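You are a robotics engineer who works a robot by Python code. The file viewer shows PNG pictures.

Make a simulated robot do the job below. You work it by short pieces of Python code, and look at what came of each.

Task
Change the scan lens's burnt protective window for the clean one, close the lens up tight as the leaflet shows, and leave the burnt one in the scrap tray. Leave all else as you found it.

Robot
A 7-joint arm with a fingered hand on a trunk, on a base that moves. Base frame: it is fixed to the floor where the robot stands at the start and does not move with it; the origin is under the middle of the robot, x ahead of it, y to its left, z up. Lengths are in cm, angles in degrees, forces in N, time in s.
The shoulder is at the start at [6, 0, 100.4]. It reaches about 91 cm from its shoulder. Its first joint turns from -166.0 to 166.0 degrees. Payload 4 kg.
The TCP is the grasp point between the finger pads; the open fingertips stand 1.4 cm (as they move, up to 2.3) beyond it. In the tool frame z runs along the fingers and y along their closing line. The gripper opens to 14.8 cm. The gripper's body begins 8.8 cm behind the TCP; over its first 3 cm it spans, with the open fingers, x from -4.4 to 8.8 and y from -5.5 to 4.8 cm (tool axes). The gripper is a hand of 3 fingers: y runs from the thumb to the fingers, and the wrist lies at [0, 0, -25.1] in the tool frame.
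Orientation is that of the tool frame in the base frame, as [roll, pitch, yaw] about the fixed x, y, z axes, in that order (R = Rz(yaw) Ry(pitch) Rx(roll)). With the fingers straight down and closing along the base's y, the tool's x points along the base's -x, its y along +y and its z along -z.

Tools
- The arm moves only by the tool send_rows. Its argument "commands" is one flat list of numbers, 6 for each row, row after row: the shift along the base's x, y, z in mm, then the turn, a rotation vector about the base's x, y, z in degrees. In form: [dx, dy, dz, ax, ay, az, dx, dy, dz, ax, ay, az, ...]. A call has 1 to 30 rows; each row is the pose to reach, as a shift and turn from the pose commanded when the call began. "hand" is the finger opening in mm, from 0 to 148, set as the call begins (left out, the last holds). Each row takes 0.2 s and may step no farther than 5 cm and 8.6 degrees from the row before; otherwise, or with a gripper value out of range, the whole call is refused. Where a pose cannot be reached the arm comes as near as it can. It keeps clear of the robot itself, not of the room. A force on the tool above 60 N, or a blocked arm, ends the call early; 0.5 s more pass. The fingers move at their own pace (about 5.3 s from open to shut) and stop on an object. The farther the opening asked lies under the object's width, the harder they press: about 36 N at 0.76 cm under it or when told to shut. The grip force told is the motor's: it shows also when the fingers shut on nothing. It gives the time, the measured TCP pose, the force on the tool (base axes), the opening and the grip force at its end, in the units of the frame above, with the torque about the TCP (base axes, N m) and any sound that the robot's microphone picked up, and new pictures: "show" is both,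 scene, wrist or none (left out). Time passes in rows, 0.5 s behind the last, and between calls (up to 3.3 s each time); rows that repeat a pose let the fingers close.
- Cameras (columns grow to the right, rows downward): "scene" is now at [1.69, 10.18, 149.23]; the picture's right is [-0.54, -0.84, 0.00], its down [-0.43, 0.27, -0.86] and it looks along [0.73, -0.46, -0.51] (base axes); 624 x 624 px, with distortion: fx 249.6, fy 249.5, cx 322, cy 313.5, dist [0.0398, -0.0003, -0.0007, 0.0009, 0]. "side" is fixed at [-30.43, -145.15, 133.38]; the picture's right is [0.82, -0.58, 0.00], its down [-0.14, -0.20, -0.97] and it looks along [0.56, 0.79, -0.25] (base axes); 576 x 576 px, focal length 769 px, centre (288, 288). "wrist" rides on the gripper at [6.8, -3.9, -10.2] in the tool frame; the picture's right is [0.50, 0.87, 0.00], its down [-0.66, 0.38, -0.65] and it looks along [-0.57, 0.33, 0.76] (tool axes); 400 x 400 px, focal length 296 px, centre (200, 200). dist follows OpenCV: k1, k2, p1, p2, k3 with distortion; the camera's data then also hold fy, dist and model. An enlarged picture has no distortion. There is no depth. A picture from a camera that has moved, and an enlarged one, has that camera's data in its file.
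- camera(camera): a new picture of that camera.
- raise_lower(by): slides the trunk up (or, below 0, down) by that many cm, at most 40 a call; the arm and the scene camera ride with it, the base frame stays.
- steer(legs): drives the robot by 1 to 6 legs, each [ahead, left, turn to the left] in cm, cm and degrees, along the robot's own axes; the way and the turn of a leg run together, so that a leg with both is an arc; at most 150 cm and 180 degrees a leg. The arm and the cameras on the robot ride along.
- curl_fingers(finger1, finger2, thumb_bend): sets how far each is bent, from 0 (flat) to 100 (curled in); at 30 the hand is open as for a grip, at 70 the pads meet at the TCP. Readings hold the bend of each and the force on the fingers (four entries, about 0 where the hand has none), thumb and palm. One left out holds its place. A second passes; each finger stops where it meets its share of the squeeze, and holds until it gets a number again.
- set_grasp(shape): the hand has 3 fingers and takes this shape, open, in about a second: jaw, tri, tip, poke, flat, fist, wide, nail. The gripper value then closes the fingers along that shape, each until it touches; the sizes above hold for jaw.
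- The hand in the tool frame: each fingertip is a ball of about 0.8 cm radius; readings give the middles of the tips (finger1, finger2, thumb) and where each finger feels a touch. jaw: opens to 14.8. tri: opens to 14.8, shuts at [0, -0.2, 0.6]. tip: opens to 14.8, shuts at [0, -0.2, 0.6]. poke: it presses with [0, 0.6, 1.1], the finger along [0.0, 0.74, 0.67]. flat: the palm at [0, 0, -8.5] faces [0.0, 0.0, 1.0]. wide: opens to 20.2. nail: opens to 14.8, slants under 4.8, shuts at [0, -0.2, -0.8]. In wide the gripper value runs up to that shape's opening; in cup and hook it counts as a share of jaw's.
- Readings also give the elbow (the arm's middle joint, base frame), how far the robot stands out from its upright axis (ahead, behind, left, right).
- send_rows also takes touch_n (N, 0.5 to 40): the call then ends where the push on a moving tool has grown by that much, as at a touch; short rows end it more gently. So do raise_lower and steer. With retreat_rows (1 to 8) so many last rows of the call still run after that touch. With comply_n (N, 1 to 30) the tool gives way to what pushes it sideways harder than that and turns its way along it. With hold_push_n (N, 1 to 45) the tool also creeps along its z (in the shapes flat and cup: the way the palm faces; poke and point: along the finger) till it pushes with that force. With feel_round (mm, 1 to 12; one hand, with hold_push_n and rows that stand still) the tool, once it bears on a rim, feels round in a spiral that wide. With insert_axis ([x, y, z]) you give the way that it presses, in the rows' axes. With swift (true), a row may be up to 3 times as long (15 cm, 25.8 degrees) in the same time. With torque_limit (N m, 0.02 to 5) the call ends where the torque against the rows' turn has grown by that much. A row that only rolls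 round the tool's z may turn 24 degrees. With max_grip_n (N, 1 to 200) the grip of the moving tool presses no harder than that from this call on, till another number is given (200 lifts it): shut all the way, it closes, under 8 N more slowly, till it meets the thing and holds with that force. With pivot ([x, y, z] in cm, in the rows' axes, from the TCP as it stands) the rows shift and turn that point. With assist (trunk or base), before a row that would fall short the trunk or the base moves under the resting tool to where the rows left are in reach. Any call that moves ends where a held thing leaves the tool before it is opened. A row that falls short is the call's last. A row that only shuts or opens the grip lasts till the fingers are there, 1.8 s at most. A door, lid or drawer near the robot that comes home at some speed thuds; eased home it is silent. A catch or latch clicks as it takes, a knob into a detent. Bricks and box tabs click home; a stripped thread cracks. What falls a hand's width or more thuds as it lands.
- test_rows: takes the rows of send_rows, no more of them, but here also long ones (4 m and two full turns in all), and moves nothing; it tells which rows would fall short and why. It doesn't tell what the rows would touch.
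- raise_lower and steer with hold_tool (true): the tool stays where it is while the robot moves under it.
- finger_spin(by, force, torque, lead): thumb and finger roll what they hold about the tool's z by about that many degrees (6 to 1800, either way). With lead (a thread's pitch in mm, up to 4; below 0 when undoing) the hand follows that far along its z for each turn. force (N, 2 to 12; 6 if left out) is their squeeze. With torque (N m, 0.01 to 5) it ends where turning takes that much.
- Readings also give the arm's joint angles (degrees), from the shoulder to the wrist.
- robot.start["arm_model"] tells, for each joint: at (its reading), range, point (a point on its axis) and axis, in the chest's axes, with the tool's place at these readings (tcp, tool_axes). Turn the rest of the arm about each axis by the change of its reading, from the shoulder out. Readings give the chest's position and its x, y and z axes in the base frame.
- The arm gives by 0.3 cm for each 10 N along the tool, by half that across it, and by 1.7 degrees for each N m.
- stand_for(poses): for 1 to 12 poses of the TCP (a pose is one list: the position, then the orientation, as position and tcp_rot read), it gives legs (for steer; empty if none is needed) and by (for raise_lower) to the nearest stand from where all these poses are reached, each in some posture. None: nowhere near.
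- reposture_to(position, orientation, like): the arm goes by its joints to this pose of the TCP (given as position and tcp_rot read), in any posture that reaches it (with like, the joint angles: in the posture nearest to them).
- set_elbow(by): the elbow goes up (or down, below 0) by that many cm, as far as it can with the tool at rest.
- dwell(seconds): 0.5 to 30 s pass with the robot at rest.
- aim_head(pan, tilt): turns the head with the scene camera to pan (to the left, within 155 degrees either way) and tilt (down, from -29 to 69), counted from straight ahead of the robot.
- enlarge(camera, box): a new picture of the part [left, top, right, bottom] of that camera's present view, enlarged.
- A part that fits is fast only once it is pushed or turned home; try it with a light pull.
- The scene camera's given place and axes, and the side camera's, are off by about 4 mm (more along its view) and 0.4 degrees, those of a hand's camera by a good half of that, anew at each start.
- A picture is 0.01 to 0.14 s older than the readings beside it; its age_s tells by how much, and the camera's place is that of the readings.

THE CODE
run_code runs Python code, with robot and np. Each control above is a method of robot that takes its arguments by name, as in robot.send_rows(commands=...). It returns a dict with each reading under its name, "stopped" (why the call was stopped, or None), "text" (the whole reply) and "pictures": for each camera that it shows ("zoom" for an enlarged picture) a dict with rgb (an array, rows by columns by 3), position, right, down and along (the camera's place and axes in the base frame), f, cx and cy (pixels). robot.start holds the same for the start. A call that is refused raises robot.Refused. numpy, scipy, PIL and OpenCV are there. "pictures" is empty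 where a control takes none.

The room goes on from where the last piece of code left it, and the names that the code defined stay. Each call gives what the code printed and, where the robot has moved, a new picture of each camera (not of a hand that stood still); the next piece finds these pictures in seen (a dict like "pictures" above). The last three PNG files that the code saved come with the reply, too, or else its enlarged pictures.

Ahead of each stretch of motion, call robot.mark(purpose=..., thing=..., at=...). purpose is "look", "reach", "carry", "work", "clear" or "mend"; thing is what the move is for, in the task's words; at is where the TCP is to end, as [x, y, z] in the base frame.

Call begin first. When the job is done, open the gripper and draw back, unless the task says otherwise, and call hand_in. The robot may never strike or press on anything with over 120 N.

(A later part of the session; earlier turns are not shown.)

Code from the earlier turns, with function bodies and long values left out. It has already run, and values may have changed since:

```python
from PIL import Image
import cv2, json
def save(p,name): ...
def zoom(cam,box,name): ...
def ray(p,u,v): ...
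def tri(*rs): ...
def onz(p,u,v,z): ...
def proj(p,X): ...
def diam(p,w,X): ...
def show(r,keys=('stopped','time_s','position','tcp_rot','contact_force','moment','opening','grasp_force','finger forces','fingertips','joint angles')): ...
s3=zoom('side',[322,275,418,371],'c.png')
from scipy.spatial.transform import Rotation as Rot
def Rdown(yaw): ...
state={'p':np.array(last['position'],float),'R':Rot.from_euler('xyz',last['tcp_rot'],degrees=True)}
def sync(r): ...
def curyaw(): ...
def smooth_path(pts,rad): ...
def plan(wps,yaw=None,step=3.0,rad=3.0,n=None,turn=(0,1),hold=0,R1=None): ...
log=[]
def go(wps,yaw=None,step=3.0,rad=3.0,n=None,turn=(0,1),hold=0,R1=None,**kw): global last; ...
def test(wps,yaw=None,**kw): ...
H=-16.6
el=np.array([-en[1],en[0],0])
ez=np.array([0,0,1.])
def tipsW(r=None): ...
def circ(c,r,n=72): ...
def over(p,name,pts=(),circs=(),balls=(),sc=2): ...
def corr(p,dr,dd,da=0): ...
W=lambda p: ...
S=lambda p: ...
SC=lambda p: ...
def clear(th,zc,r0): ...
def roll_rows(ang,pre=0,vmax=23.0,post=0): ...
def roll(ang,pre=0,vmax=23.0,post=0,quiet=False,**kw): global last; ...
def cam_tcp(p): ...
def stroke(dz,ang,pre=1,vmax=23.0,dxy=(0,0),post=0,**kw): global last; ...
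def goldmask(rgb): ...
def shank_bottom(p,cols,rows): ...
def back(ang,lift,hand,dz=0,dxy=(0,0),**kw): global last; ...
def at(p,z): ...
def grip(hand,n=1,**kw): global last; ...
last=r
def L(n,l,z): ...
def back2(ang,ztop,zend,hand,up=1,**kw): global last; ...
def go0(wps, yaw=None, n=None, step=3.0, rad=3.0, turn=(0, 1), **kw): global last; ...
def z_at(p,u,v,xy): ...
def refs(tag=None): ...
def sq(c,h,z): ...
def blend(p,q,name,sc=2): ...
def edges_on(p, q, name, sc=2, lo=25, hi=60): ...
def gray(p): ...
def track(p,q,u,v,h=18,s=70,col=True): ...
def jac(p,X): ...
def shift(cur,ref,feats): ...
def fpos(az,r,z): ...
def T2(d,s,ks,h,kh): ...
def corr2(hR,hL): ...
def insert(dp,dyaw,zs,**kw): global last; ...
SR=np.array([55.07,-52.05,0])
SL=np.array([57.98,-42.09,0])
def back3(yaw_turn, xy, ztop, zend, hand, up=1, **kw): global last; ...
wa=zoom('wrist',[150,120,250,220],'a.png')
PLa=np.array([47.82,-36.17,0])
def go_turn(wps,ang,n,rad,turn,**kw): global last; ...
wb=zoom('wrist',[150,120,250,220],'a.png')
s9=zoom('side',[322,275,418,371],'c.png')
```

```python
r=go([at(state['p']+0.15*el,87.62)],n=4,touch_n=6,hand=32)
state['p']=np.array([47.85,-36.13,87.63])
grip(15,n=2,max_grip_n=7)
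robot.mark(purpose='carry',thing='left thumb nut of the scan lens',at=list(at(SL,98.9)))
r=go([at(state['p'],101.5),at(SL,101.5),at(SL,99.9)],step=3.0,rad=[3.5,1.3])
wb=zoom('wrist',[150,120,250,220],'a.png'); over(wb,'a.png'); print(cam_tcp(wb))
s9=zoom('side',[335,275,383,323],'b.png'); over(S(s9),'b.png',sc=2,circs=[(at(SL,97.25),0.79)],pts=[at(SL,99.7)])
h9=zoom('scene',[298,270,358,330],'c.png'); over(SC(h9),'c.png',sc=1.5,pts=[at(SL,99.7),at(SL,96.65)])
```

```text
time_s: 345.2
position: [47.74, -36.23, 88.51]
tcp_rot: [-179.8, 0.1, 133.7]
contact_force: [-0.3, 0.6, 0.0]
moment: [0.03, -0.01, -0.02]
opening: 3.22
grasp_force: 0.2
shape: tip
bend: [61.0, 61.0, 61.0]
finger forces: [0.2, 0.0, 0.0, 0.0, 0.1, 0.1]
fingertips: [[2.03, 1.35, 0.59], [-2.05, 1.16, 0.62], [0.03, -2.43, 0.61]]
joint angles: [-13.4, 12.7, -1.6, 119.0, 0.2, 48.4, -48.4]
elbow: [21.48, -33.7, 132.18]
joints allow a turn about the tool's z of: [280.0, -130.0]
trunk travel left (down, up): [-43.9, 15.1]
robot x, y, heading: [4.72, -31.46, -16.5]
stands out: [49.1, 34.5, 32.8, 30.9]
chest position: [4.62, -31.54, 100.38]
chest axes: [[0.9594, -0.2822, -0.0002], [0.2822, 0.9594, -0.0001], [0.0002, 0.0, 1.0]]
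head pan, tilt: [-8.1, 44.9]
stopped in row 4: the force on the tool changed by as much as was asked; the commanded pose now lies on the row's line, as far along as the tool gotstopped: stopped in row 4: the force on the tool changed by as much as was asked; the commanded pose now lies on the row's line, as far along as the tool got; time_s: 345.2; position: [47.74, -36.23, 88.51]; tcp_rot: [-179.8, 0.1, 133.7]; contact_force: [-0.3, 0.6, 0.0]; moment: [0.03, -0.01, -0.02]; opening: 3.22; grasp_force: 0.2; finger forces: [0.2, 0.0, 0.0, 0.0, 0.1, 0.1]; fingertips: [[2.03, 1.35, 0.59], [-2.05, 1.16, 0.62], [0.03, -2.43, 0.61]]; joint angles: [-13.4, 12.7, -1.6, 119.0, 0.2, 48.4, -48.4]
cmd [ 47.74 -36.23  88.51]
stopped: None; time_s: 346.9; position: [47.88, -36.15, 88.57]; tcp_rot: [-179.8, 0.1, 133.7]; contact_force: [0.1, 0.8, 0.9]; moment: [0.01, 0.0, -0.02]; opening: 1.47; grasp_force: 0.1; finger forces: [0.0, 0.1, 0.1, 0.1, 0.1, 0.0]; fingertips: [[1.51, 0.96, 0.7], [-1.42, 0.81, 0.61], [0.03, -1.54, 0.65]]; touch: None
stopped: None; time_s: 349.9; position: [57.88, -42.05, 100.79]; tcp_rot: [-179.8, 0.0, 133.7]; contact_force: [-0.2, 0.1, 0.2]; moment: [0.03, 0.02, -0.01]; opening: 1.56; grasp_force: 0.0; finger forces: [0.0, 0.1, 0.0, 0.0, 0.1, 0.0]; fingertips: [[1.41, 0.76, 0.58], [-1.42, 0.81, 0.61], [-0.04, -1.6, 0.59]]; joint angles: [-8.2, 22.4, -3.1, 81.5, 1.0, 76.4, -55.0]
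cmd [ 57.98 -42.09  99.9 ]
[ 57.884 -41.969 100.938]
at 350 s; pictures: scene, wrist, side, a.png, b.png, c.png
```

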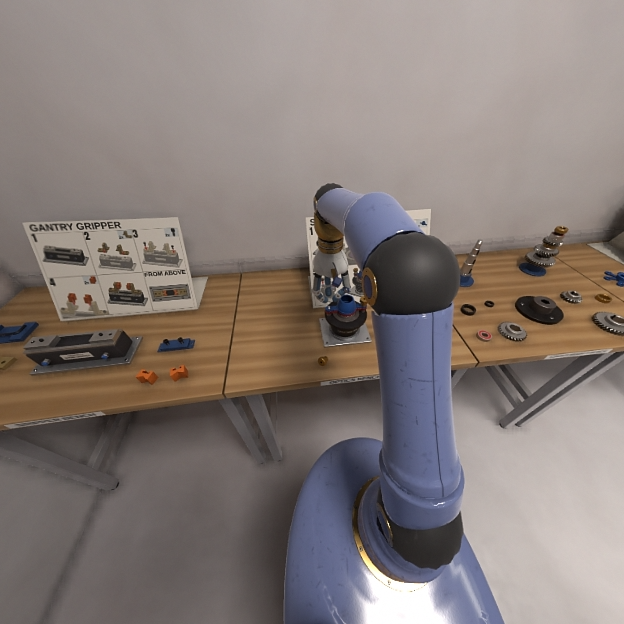

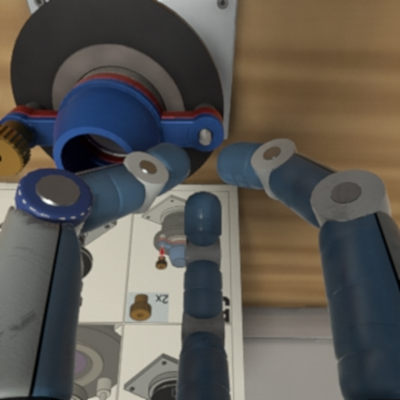

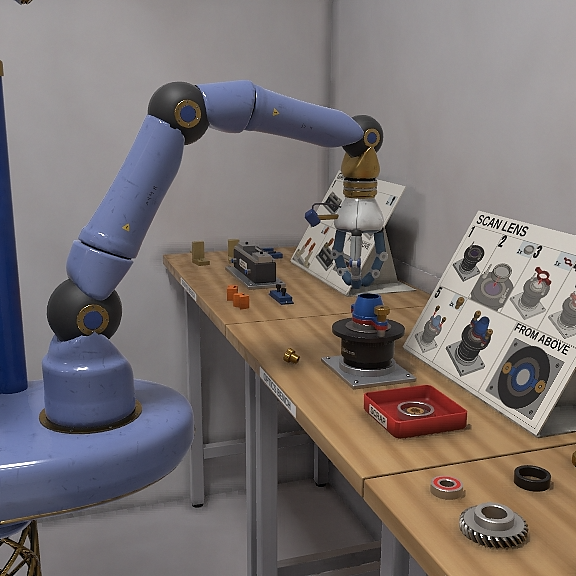

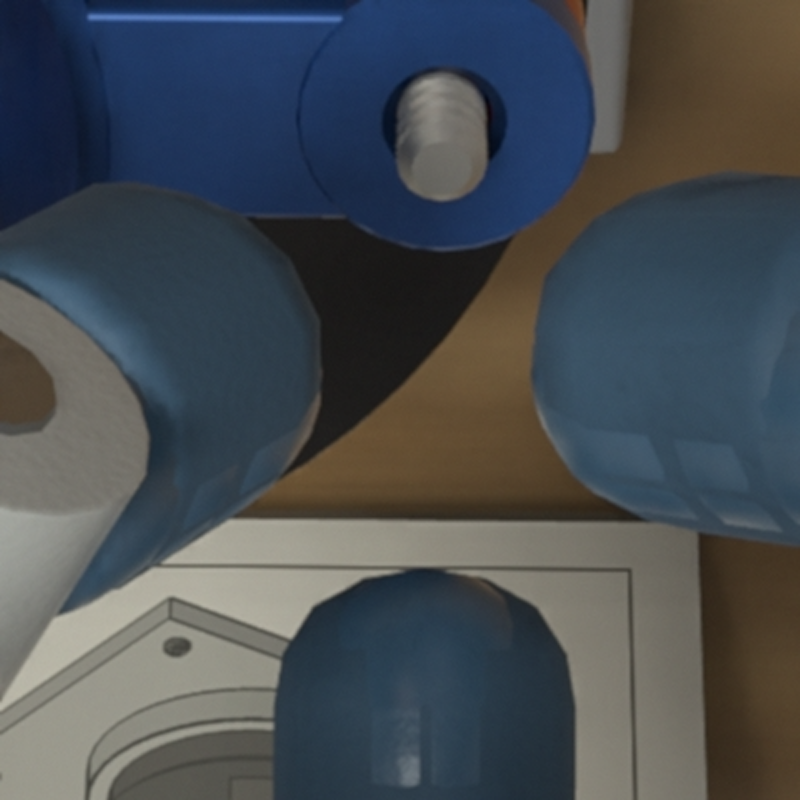

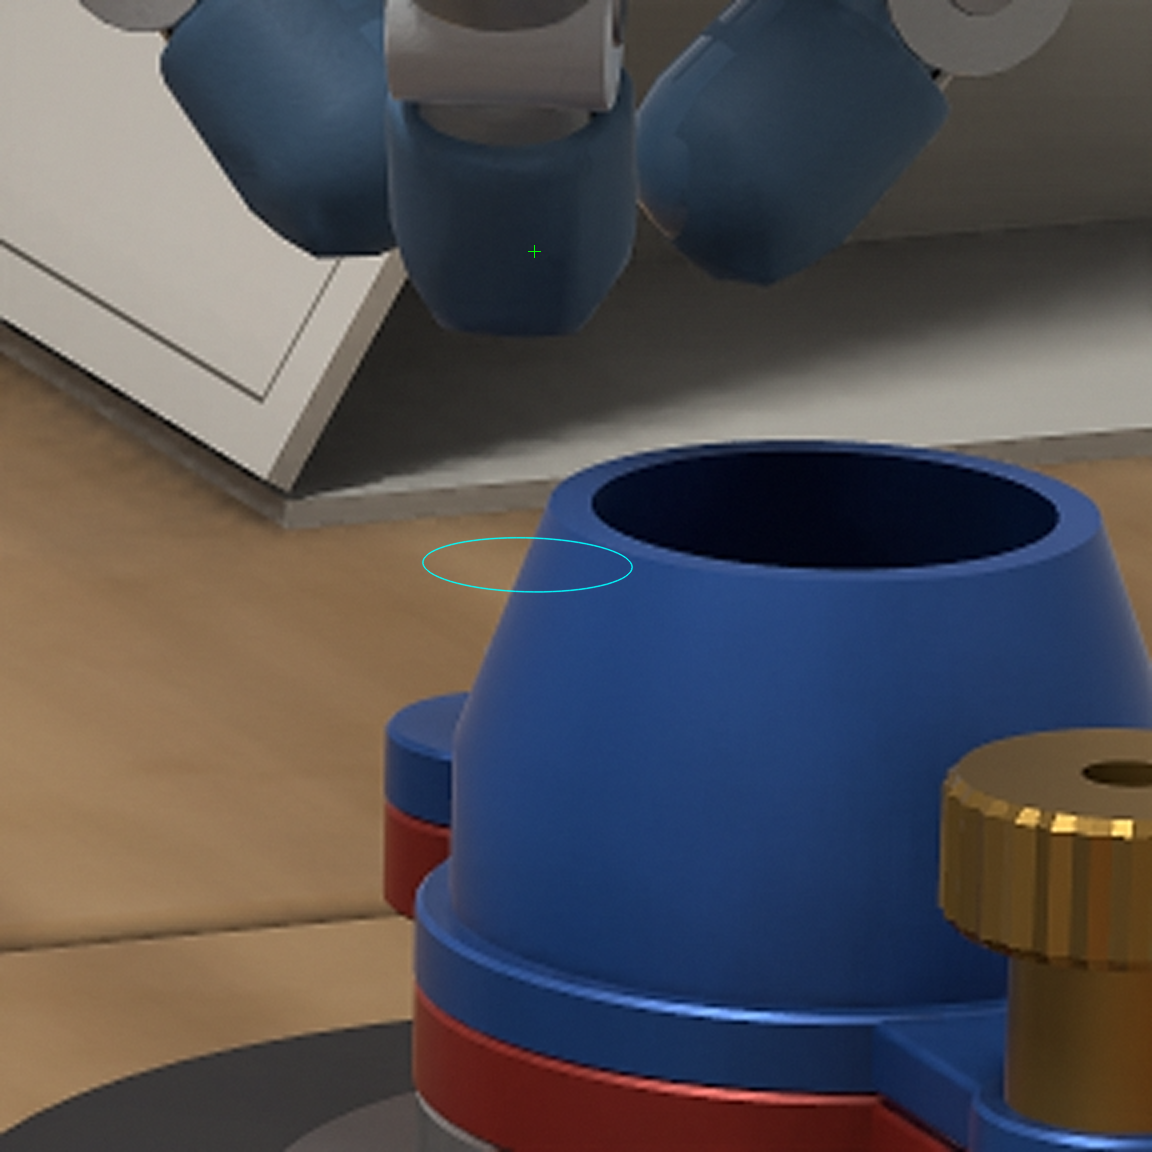

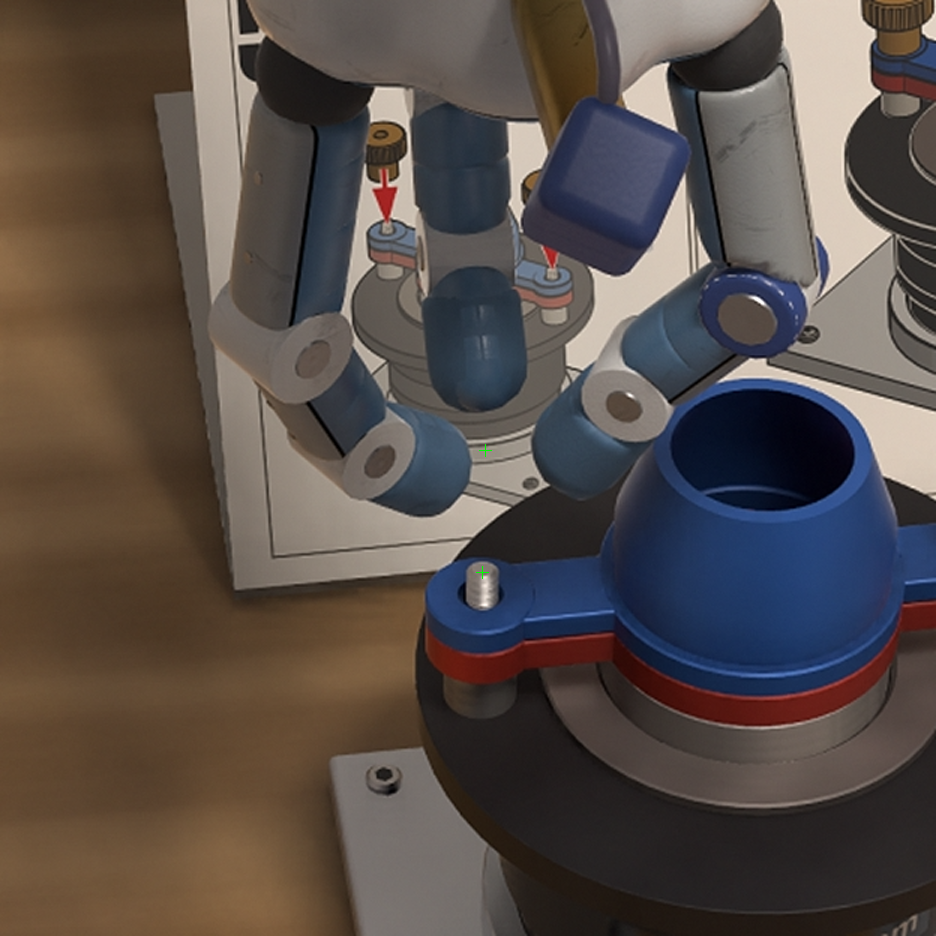

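```python
state['p']=np.array([57.9,-42.03,100.85]); state['R']=Rdown(150+H+0.2)
m1=zoom('side',[267,332,315,380],'a.png'); over(m1,'a.png',sc=2)
m2=zoom('scene',[303,341,343,381],'b.png'); over(m2,'b.png',sc=1.5)
m3=zoom('scene',[240,290,400,450],'c.png')
```

```text
at 350 s; pictures: a.png, b.png, c.png
```

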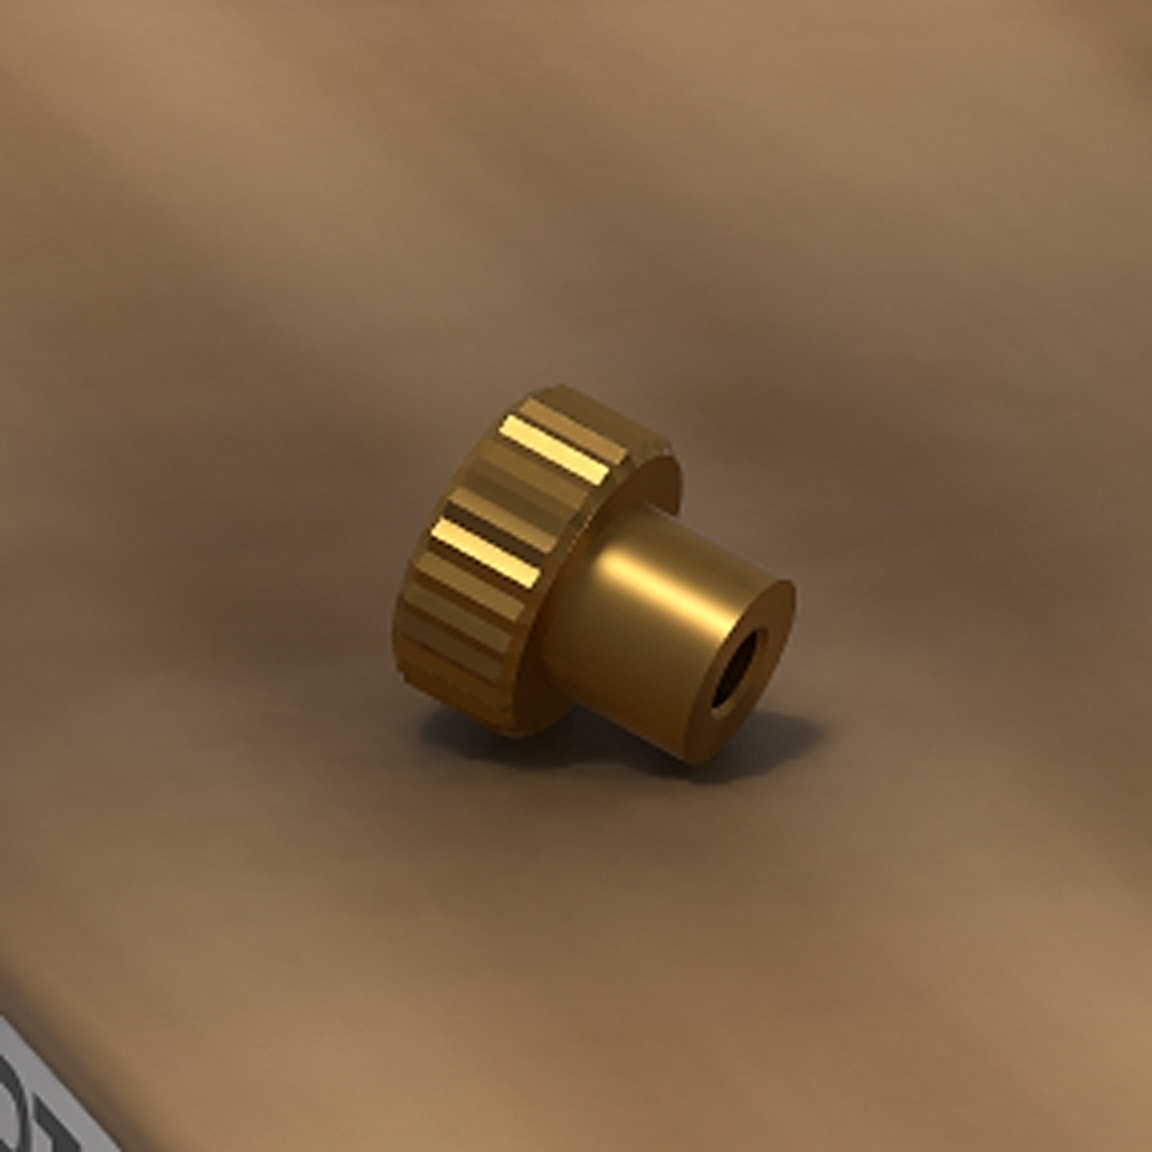

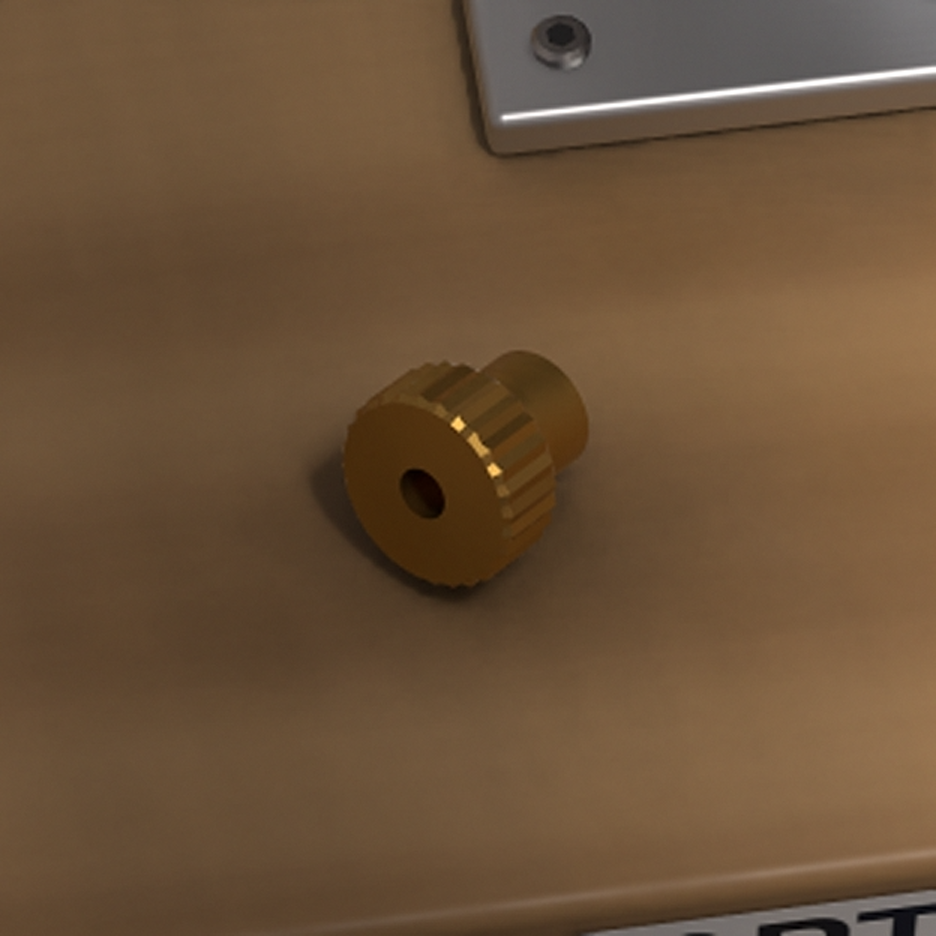

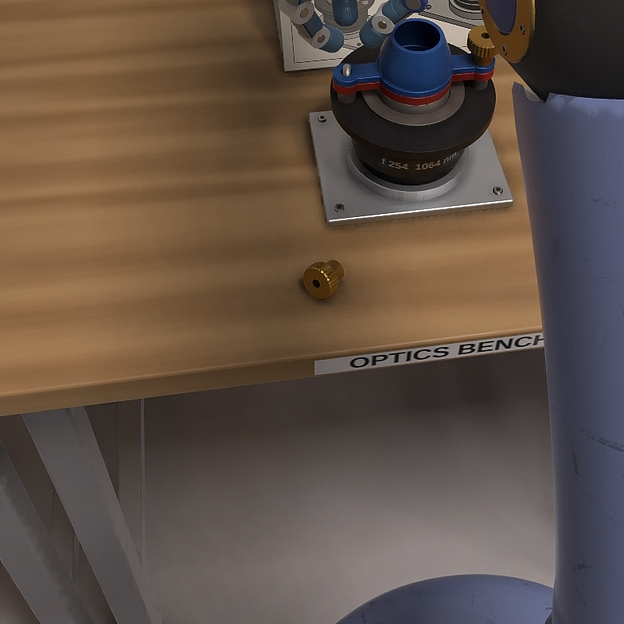

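```python
from scipy.optimize import least_squares
def axis(az,elv): return np.array([np.cos(np.radians(az))*np.cos(np.radians(elv)),np.sin(np.radians(az))*np.cos(np.radians(elv)),-np.sin(np.radians(elv))])
def res(x):
    t=x[:3]; d=axis(x[3],x[4])
    return np.r_[proj(SC(m2),t)-np.array([422,493])/1.5, proj(S(m1),t+2.52*d)-np.array([737,671])/2,
                 proj(S(m1),t+0.1*d)-np.array([(560+403)/2,(385+680)/2])/2, 0.5*(proj(SC(m2),t+2.52*d)-np.array([538,410])/1.5)]
f=least_squares(res,[46.5,-34.5,86.5,-58,19]); print(f.x,f.fun)
NT=f.x[:3]; ND=axis(*f.x[3:])
def ring(c,d,r_):
    u=np.cross(d,ez); u/=np.linalg.norm(u); v=np.cross(d,u); a=np.linspace(0,2*np.pi,60)
    return c+r_*(np.outer(np.cos(a),u)+np.outer(np.sin(a),v))
def draw_nut(p,name,t,d,sc=2,balls=()):
    over(p,name,sc=sc,balls=balls); im=np.array(Image.open(name))
    for s_,r_ in [(0.1,1.3),(1.05,1.3),(2.52,0.79)]:
        cv2.polylines(im,[(proj(p,ring(t+s_*d,d,r_))*sc*16).round().astype(np.int32)],True,(0,255,255),1,cv2.LINE_AA,4)
    Image.fromarray(im).save(name)
draw_nut(S(m1),'a.png',NT,ND,1.5); draw_nut(SC(m2),'b.png',NT,ND,1.4)
print(ring(NT+1.05*ND,ND,1.3)[:,2].min(),ring(NT+2.52*ND,ND,0.79)[:,2].min())
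av=axis(f.x[3],0)
def Rtilt(al,a=None):
    a=av if a is None else a
    al=np.radians(al); z=np.sin(al)*a-np.cos(al)*ez; y=-(np.cos(al)*a+np.sin(al)*ez); return Rot.from_matrix(np.c_[np.cross(y,z),y,z])
PIN=np.array([0,1.2,0.58]); AL=53
Rp=Rtilt(AL); HC=NT+0.55*ND; Pp=HC-Rp.apply(PIN); print(HC,Pp,Rp.as_euler('xyz',degrees=True))
zt=Rp.apply([0,0,1])
test([at(state['p'],103),at(Pp-7*zt,103),Pp-7*zt,Pp],R1=Rp,turn=(0.1,0.75))
```

```text
[ 47.5   -34.795  86.723 -65.426  19.376] [-1.087  6.29   3.225  0.54   2.156 -4.461  2.723  2.953]
85.14884636597645 85.14210512275274
[ 47.716 -35.266  86.541] [ 47.823 -35.502  87.848] [-127.       0.    -155.426]
27 every row is in reach
fingertips at the last pose, as now bent (base frame): [[46.7, -36.1, 86.8], [49.2, -35.0, 86.8], [48.5, -36.9, 88.8]]
at 350 s; pictures: scene, wrist, side, a.png, b.png
```

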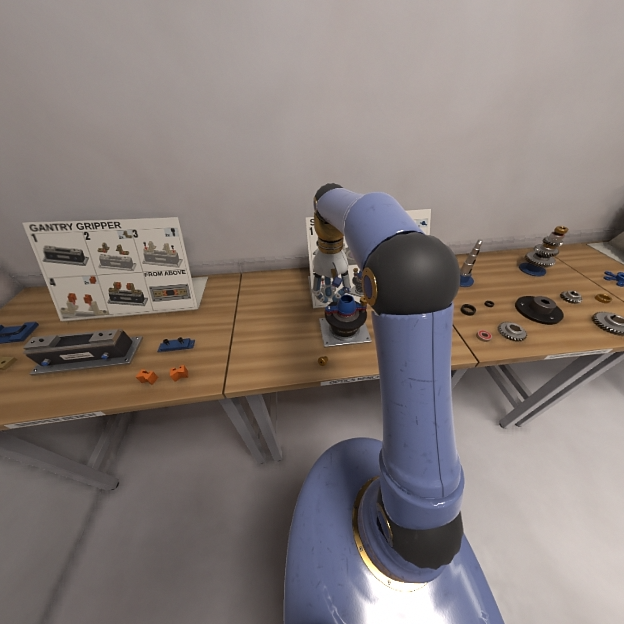

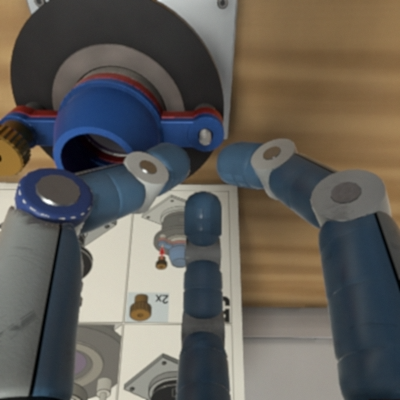

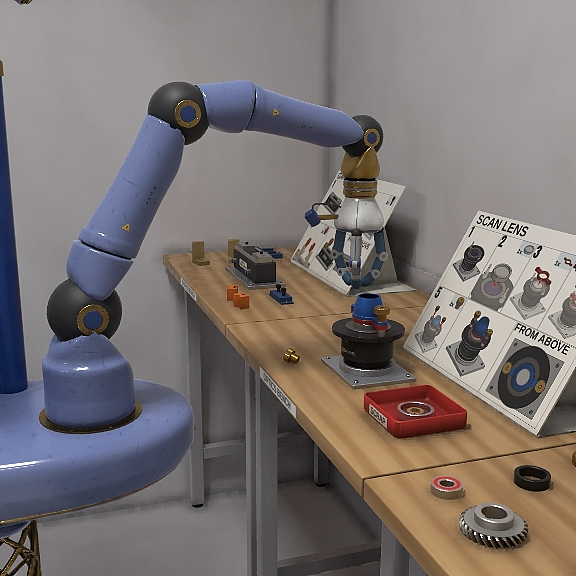

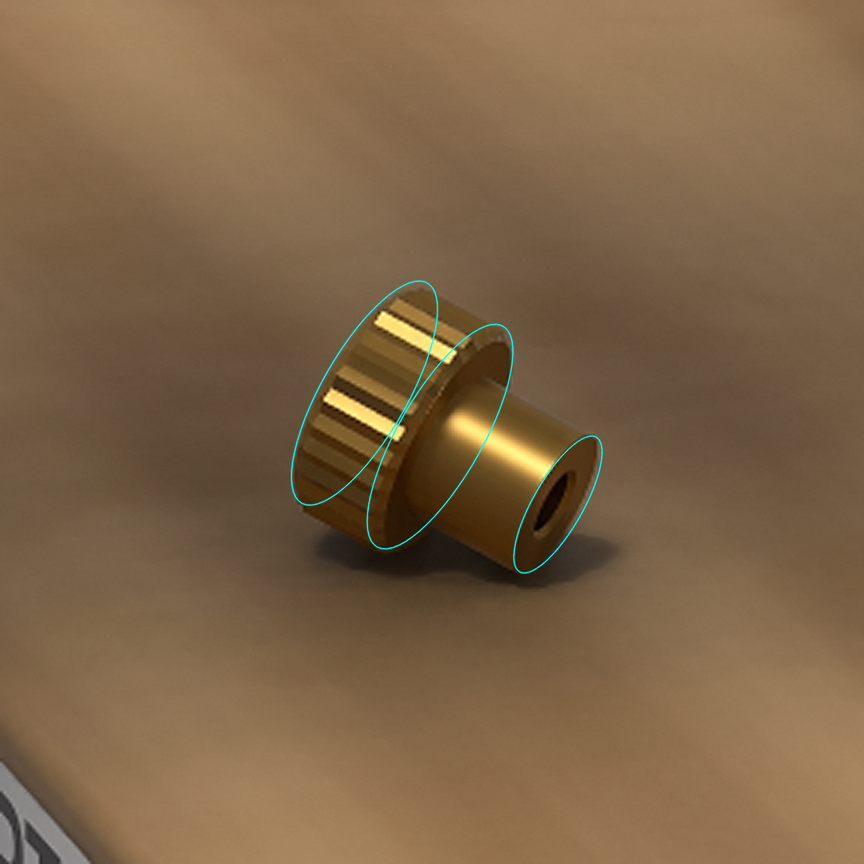

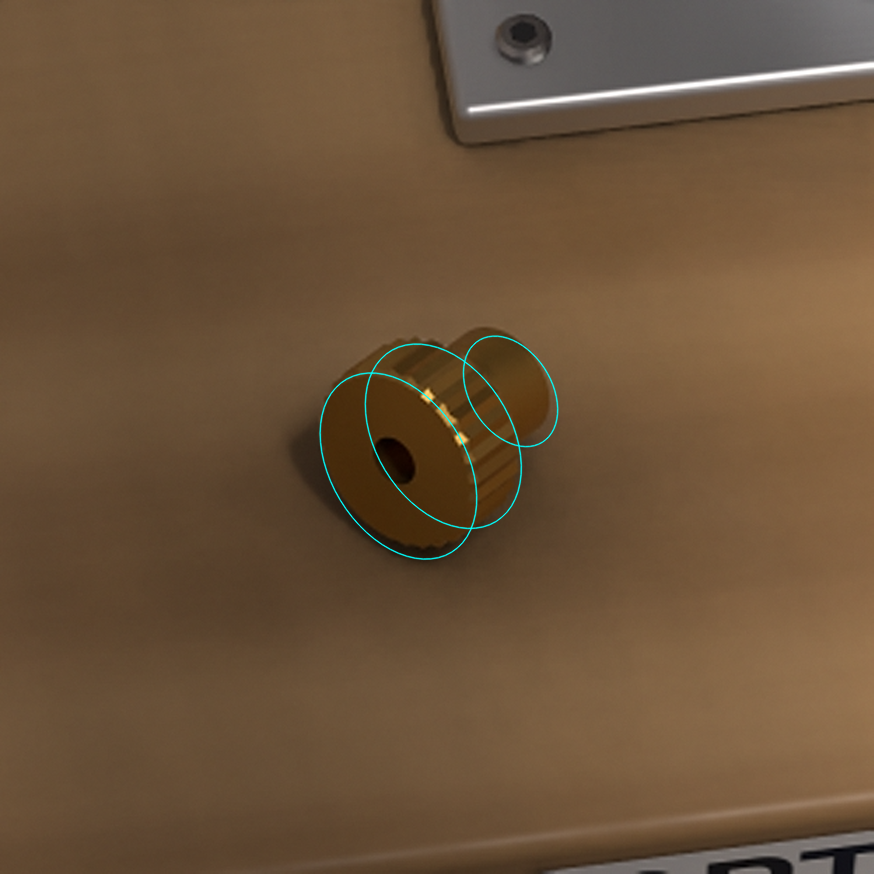

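```python
def res2(x):
    t=x[:3]; d=axis(x[3],x[4])
    return np.r_[proj(SC(m2),t)+[0,x[5]]-np.array([422,493])/1.5, proj(S(m1),t+2.5*d)-np.array([737,671])/2,
                 proj(S(m1),t+0.1*d)-np.array([481.5,532.5])/2, proj(SC(m2),t+2.5*d)+[0,x[5]]-np.array([538,410])/1.5,
                 60*(ring(t+1.05*d,d,1.3)[:,2].min()-85.02),60*(ring(t+2.5*d,d,0.79)[:,2].min()-85.02),0.1*x[5]]
f=least_squares(res2,list(f.x[:5])+[0]); print(f.x,f.fun)
NT=f.x[:3]; ND=axis(*f.x[3:5]); av=axis(f.x[3],0)
Rp=Rtilt(AL); HC=NT+0.55*ND; Pp=HC-Rp.apply(PIN); zt=Rp.apply([0,0,1]); print(HC,Pp)
robot.mark(purpose='mend',thing='left thumb nut of the scan lens',at=list(Pp))
r=go([at(state['p'],103),at(Pp-6*zt,103),Pp-6*zt+[0,0,1],Pp-3.2*zt],R1=Rp,turn=(0.08,0.85),step=3.0,rad=[1.5,5,1.5],hand=46)
wb=zoom('wrist',[100,70,300,270],'a.png'); draw_nut(W(wb),'a.png',NT,ND,2,balls=tipsW()); print(cam_tcp(wb))
s9=zoom('side',[235,300,331,396],'b.png'); draw_nut(S(s9),'b.png',NT,ND,1.6,balls=tipsW())
draw_nut(S(m1),'c.png',NT,ND,1.5)
```

```text
[ 47.46  -34.762  86.639 -63.101  19.643 -10.04 ] [-1.811  1.211  1.478  3.838 -1.085  0.594 -0.041 -1.111  2.519  2.081
 -1.004]
[ 47.694 -35.224  86.454] [ 47.811 -35.455  87.761]
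stopped: None; time_s: 355.0; position: [46.74, -33.18, 89.74]; tcp_rot: [-126.9, -0.3, -153.0]; contact_force: [-0.3, -0.6, -0.3]; moment: [0.0, -0.01, -0.02]; opening: 4.63; grasp_force: 0.0; finger forces: [0.0, 0.0, 0.0, 0.0, 0.0, 0.1]; fingertips: [[2.71, 1.59, 0.56], [-2.65, 1.52, 0.7], [0.04, -3.06, 0.56]]; joint angles: [-38.2, 18.2, 12.7, 133.3, -67.2, 64.5, -31.9]
cmd [ 46.655 -33.176  89.687]
[ 46.568 -33.145  89.727]
at 355 s; pictures: scene, wrist, side, a.png, b.png, c.png
```

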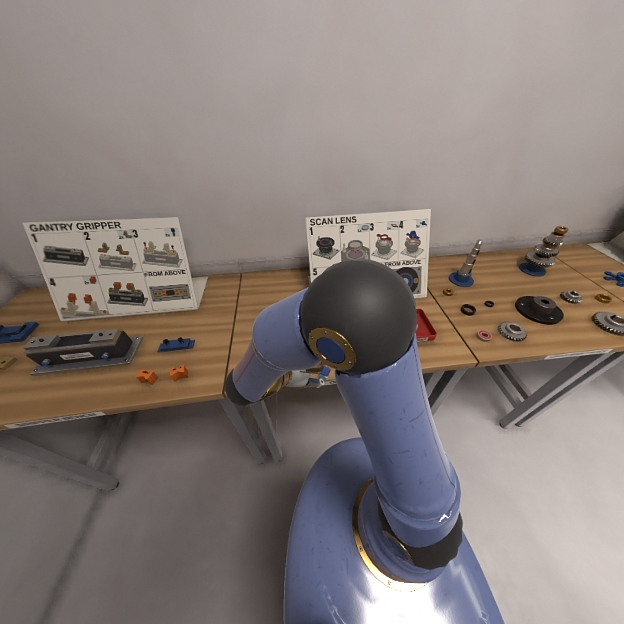

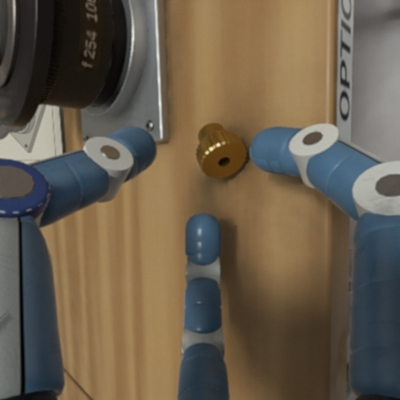

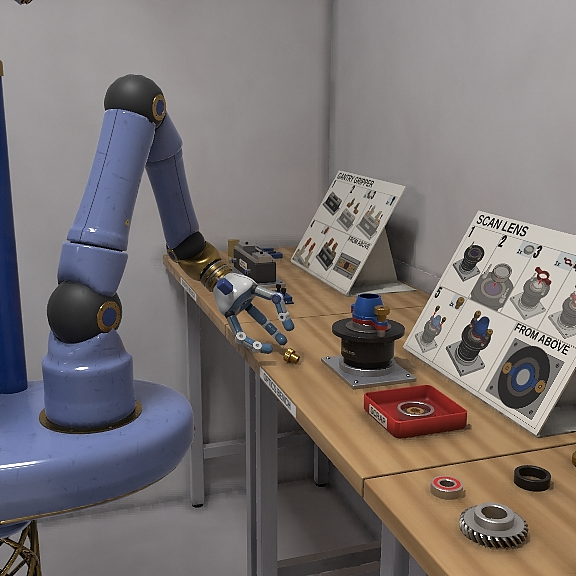

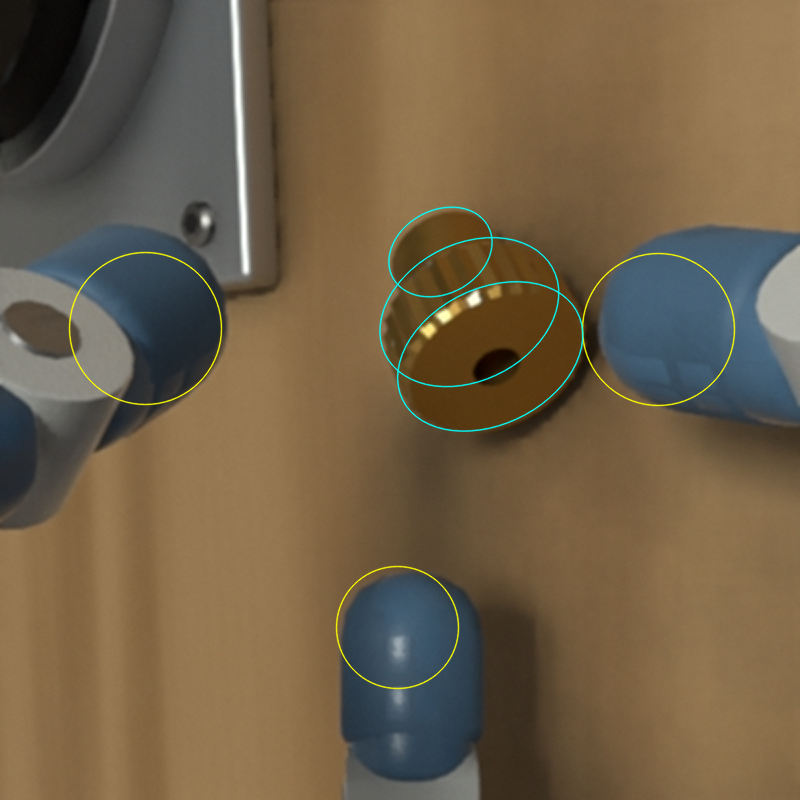

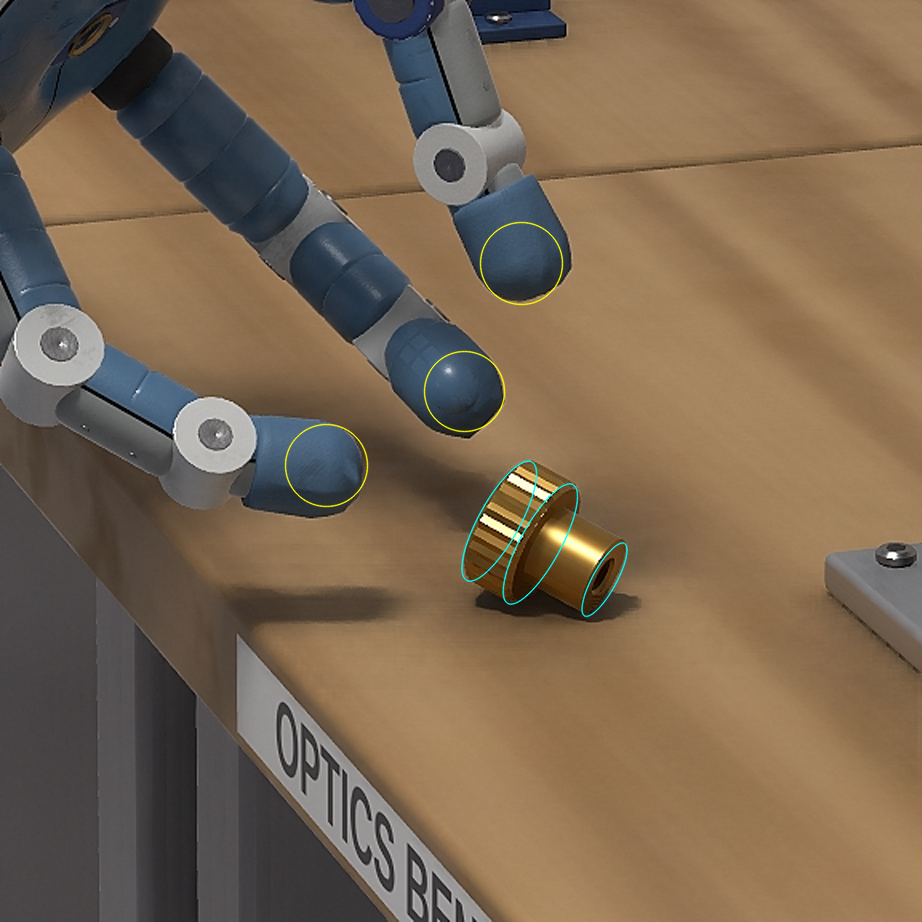

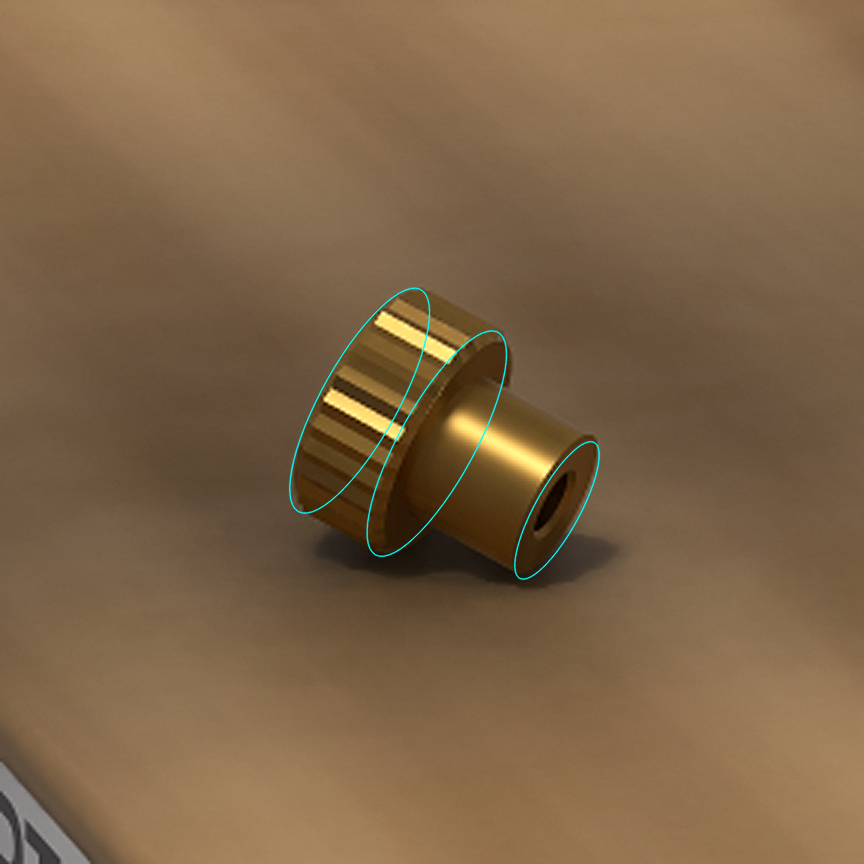

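```python
r=go([Pp],n=9,touch_n=3)
wb=zoom('wrist',[130,100,290,260],'a.png'); draw_nut(W(wb),'a.png',NT,ND,2,balls=tipsW()); print(cam_tcp(wb))
s9=zoom('side',[255,320,319,384],'b.png'); draw_nut(S(s9),'b.png',NT,ND,1.6,balls=tipsW())
# nut's top hole in the tool frame, by the wrist picture alone
def tool_cam(p,r=None):
    r=r or last; R=Rot.from_euler('xyz',r['tcp_rot'],degrees=True).inv(); q=dict(p)
    for k in ('right','down','along'): q[k]=R.apply(p[k])
    q['position']=np.array([6.8,-3.9,-10.2])-0.14*q['right']-0.21*q['down']; return q
print('wanted hole px',2*proj(tool_cam(wb),Rp.inv().apply(NT-Pp)))
```

```text
stopped: None; time_s: 357.1; position: [47.86, -35.44, 87.69]; tcp_rot: [-126.9, -0.3, -153.0]; contact_force: [-0.1, 0.5, 0.4]; moment: [-0.03, -0.01, 0.01]; opening: 4.63; grasp_force: 0.1; finger forces: [0.0, 0.0, 0.1, 0.0, 0.0, 0.1]; fingertips: [[2.71, 1.59, 0.56], [-2.65, 1.52, 0.7], [0.04, -3.06, 0.56]]; joint angles: [-36.0, 21.2, 10.2, 134.1, -72.6, 61.0, -29.0]
cmd [ 47.811 -35.455  87.761]
[ 47.818 -35.465  87.787]
wanted hole px [493.92  492.399]
at 357 s; pictures: scene, wrist, side, a.png, b.png
```

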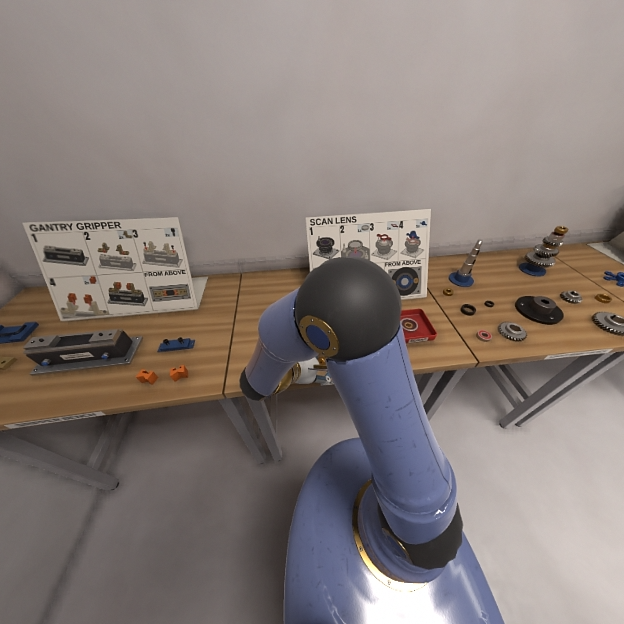

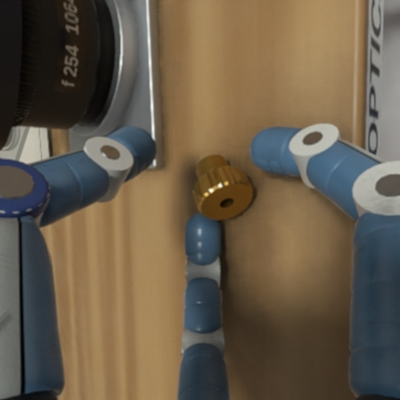

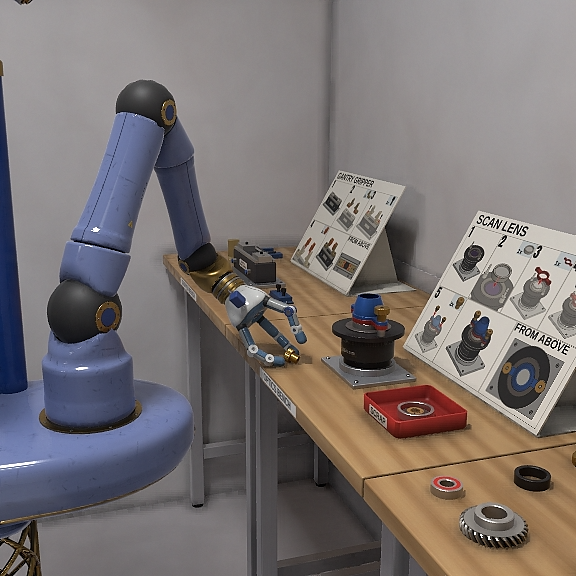

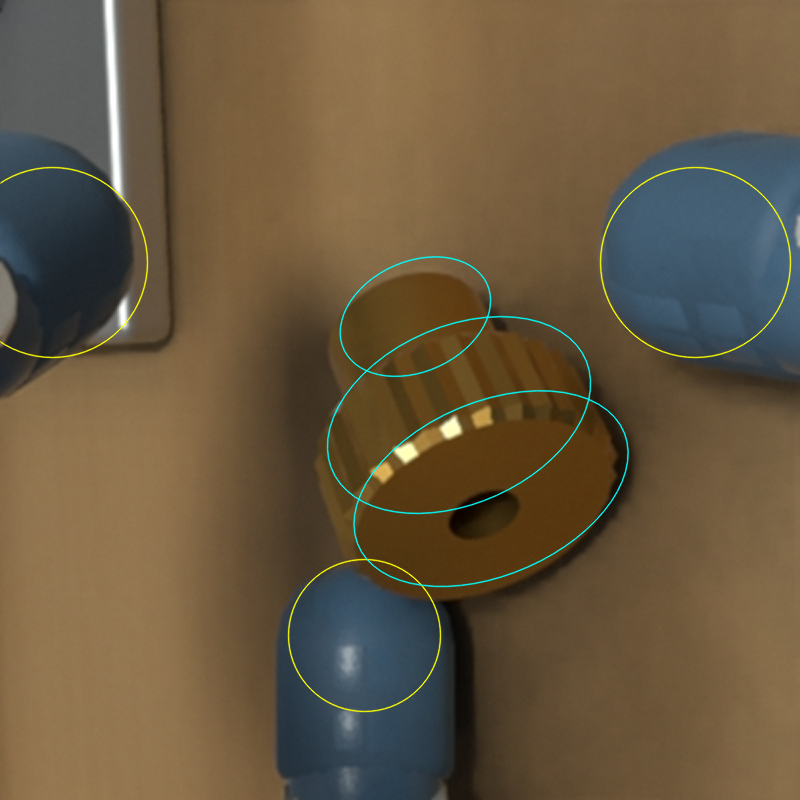

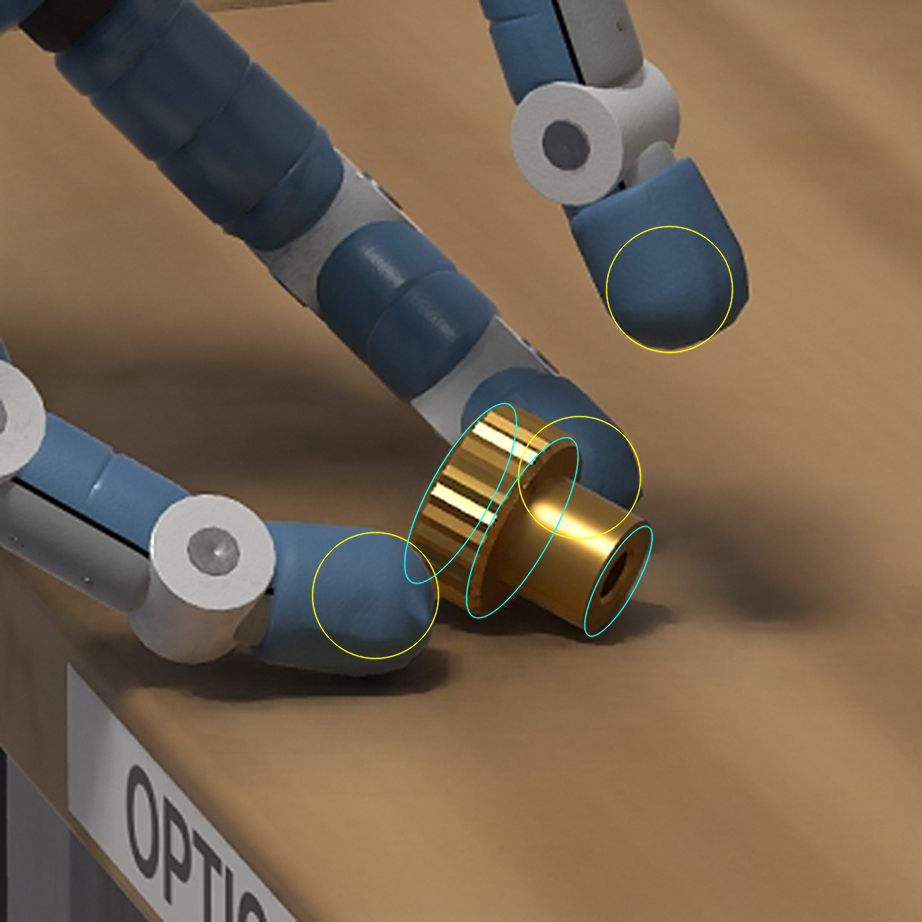

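```python
p=state['p']+Rp.apply([-0.18,0,0])
r=go([p],n=1,hold=5,hand=19,max_grip_n=6); print(r['text'])
wb=zoom('wrist',[130,100,290,260],'a.png'); over(wb,'a.png'); pin0=wb
s9=zoom('side',[255,320,319,384],'b.png'); draw_nut(S(s9),'b.png',NT,ND,1.6,balls=tipsW())
```

```text
stopped: None; time_s: 358.5; position: [48.09, -35.34, 87.69]; tcp_rot: [-126.9, -0.3, -153.0]; contact_force: [1.0, -0.4, 0.6]; moment: [-0.01, 0.0, 0.01]; opening: 2.83; grasp_force: 5.8; finger forces: [4.4, 4.4, 0.0, 0.1, 0.1, 0.0]; fingertips: [[1.89, 0.75, 0.44], [-1.73, 0.77, 0.47], [0.01, -1.7, 0.35]]; joint angles: [-35.9, 21.3, 10.2, 133.6, -72.5, 61.1, -29.4]
cmd [ 47.972 -35.373  87.761]
time_s: 358.5
position: [48.09, -35.34, 87.69]
tcp_rot: [-126.9, -0.3, -153.0]
contact_force: [1.0, -0.4, 0.6]
mean force: [0.23, -0.09, -0.86]
moment: [-0.01, 0.0, 0.01]
opening: 2.83
grasp_force: 5.8
shape: tip
bend: [63.0, 64.0, 63.0]
finger forces: [4.4, 4.4, 0.0, 0.1, 0.1, 0.0]
fingertips: [[1.89, 0.75, 0.44], [-1.73, 0.77, 0.47], [0.01, -1.7, 0.35]]
touch: [[1.45, 0.79, 0.48], [-1.29, 0.73, 0.54], -]
joint angles: [-35.9, 21.3, 10.2, 133.6, -72.5, 61.1, -29.4]
elbow: [24.86, -27.47, 130.73]
joints allow a turn about the tool's z of: [200.0, -140.0]
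trunk travel left (down, up): [-43.9, 15.1]
robot x, y, heading: [4.72, -31.46, -16.5]
stands out: [45.4, 34.5, 32.8, 30.9]
chest position: [4.61, -31.53, 100.38]
chest axes: [[0.9594, -0.2821, -0.0001], [0.2821, 0.9594, -0.0001], [0.0001, 0.0001, 1.0]]
head pan, tilt: [-8.1, 44.9]
at 359 s; pictures: scene, wrist, side, a.png, b.png
```

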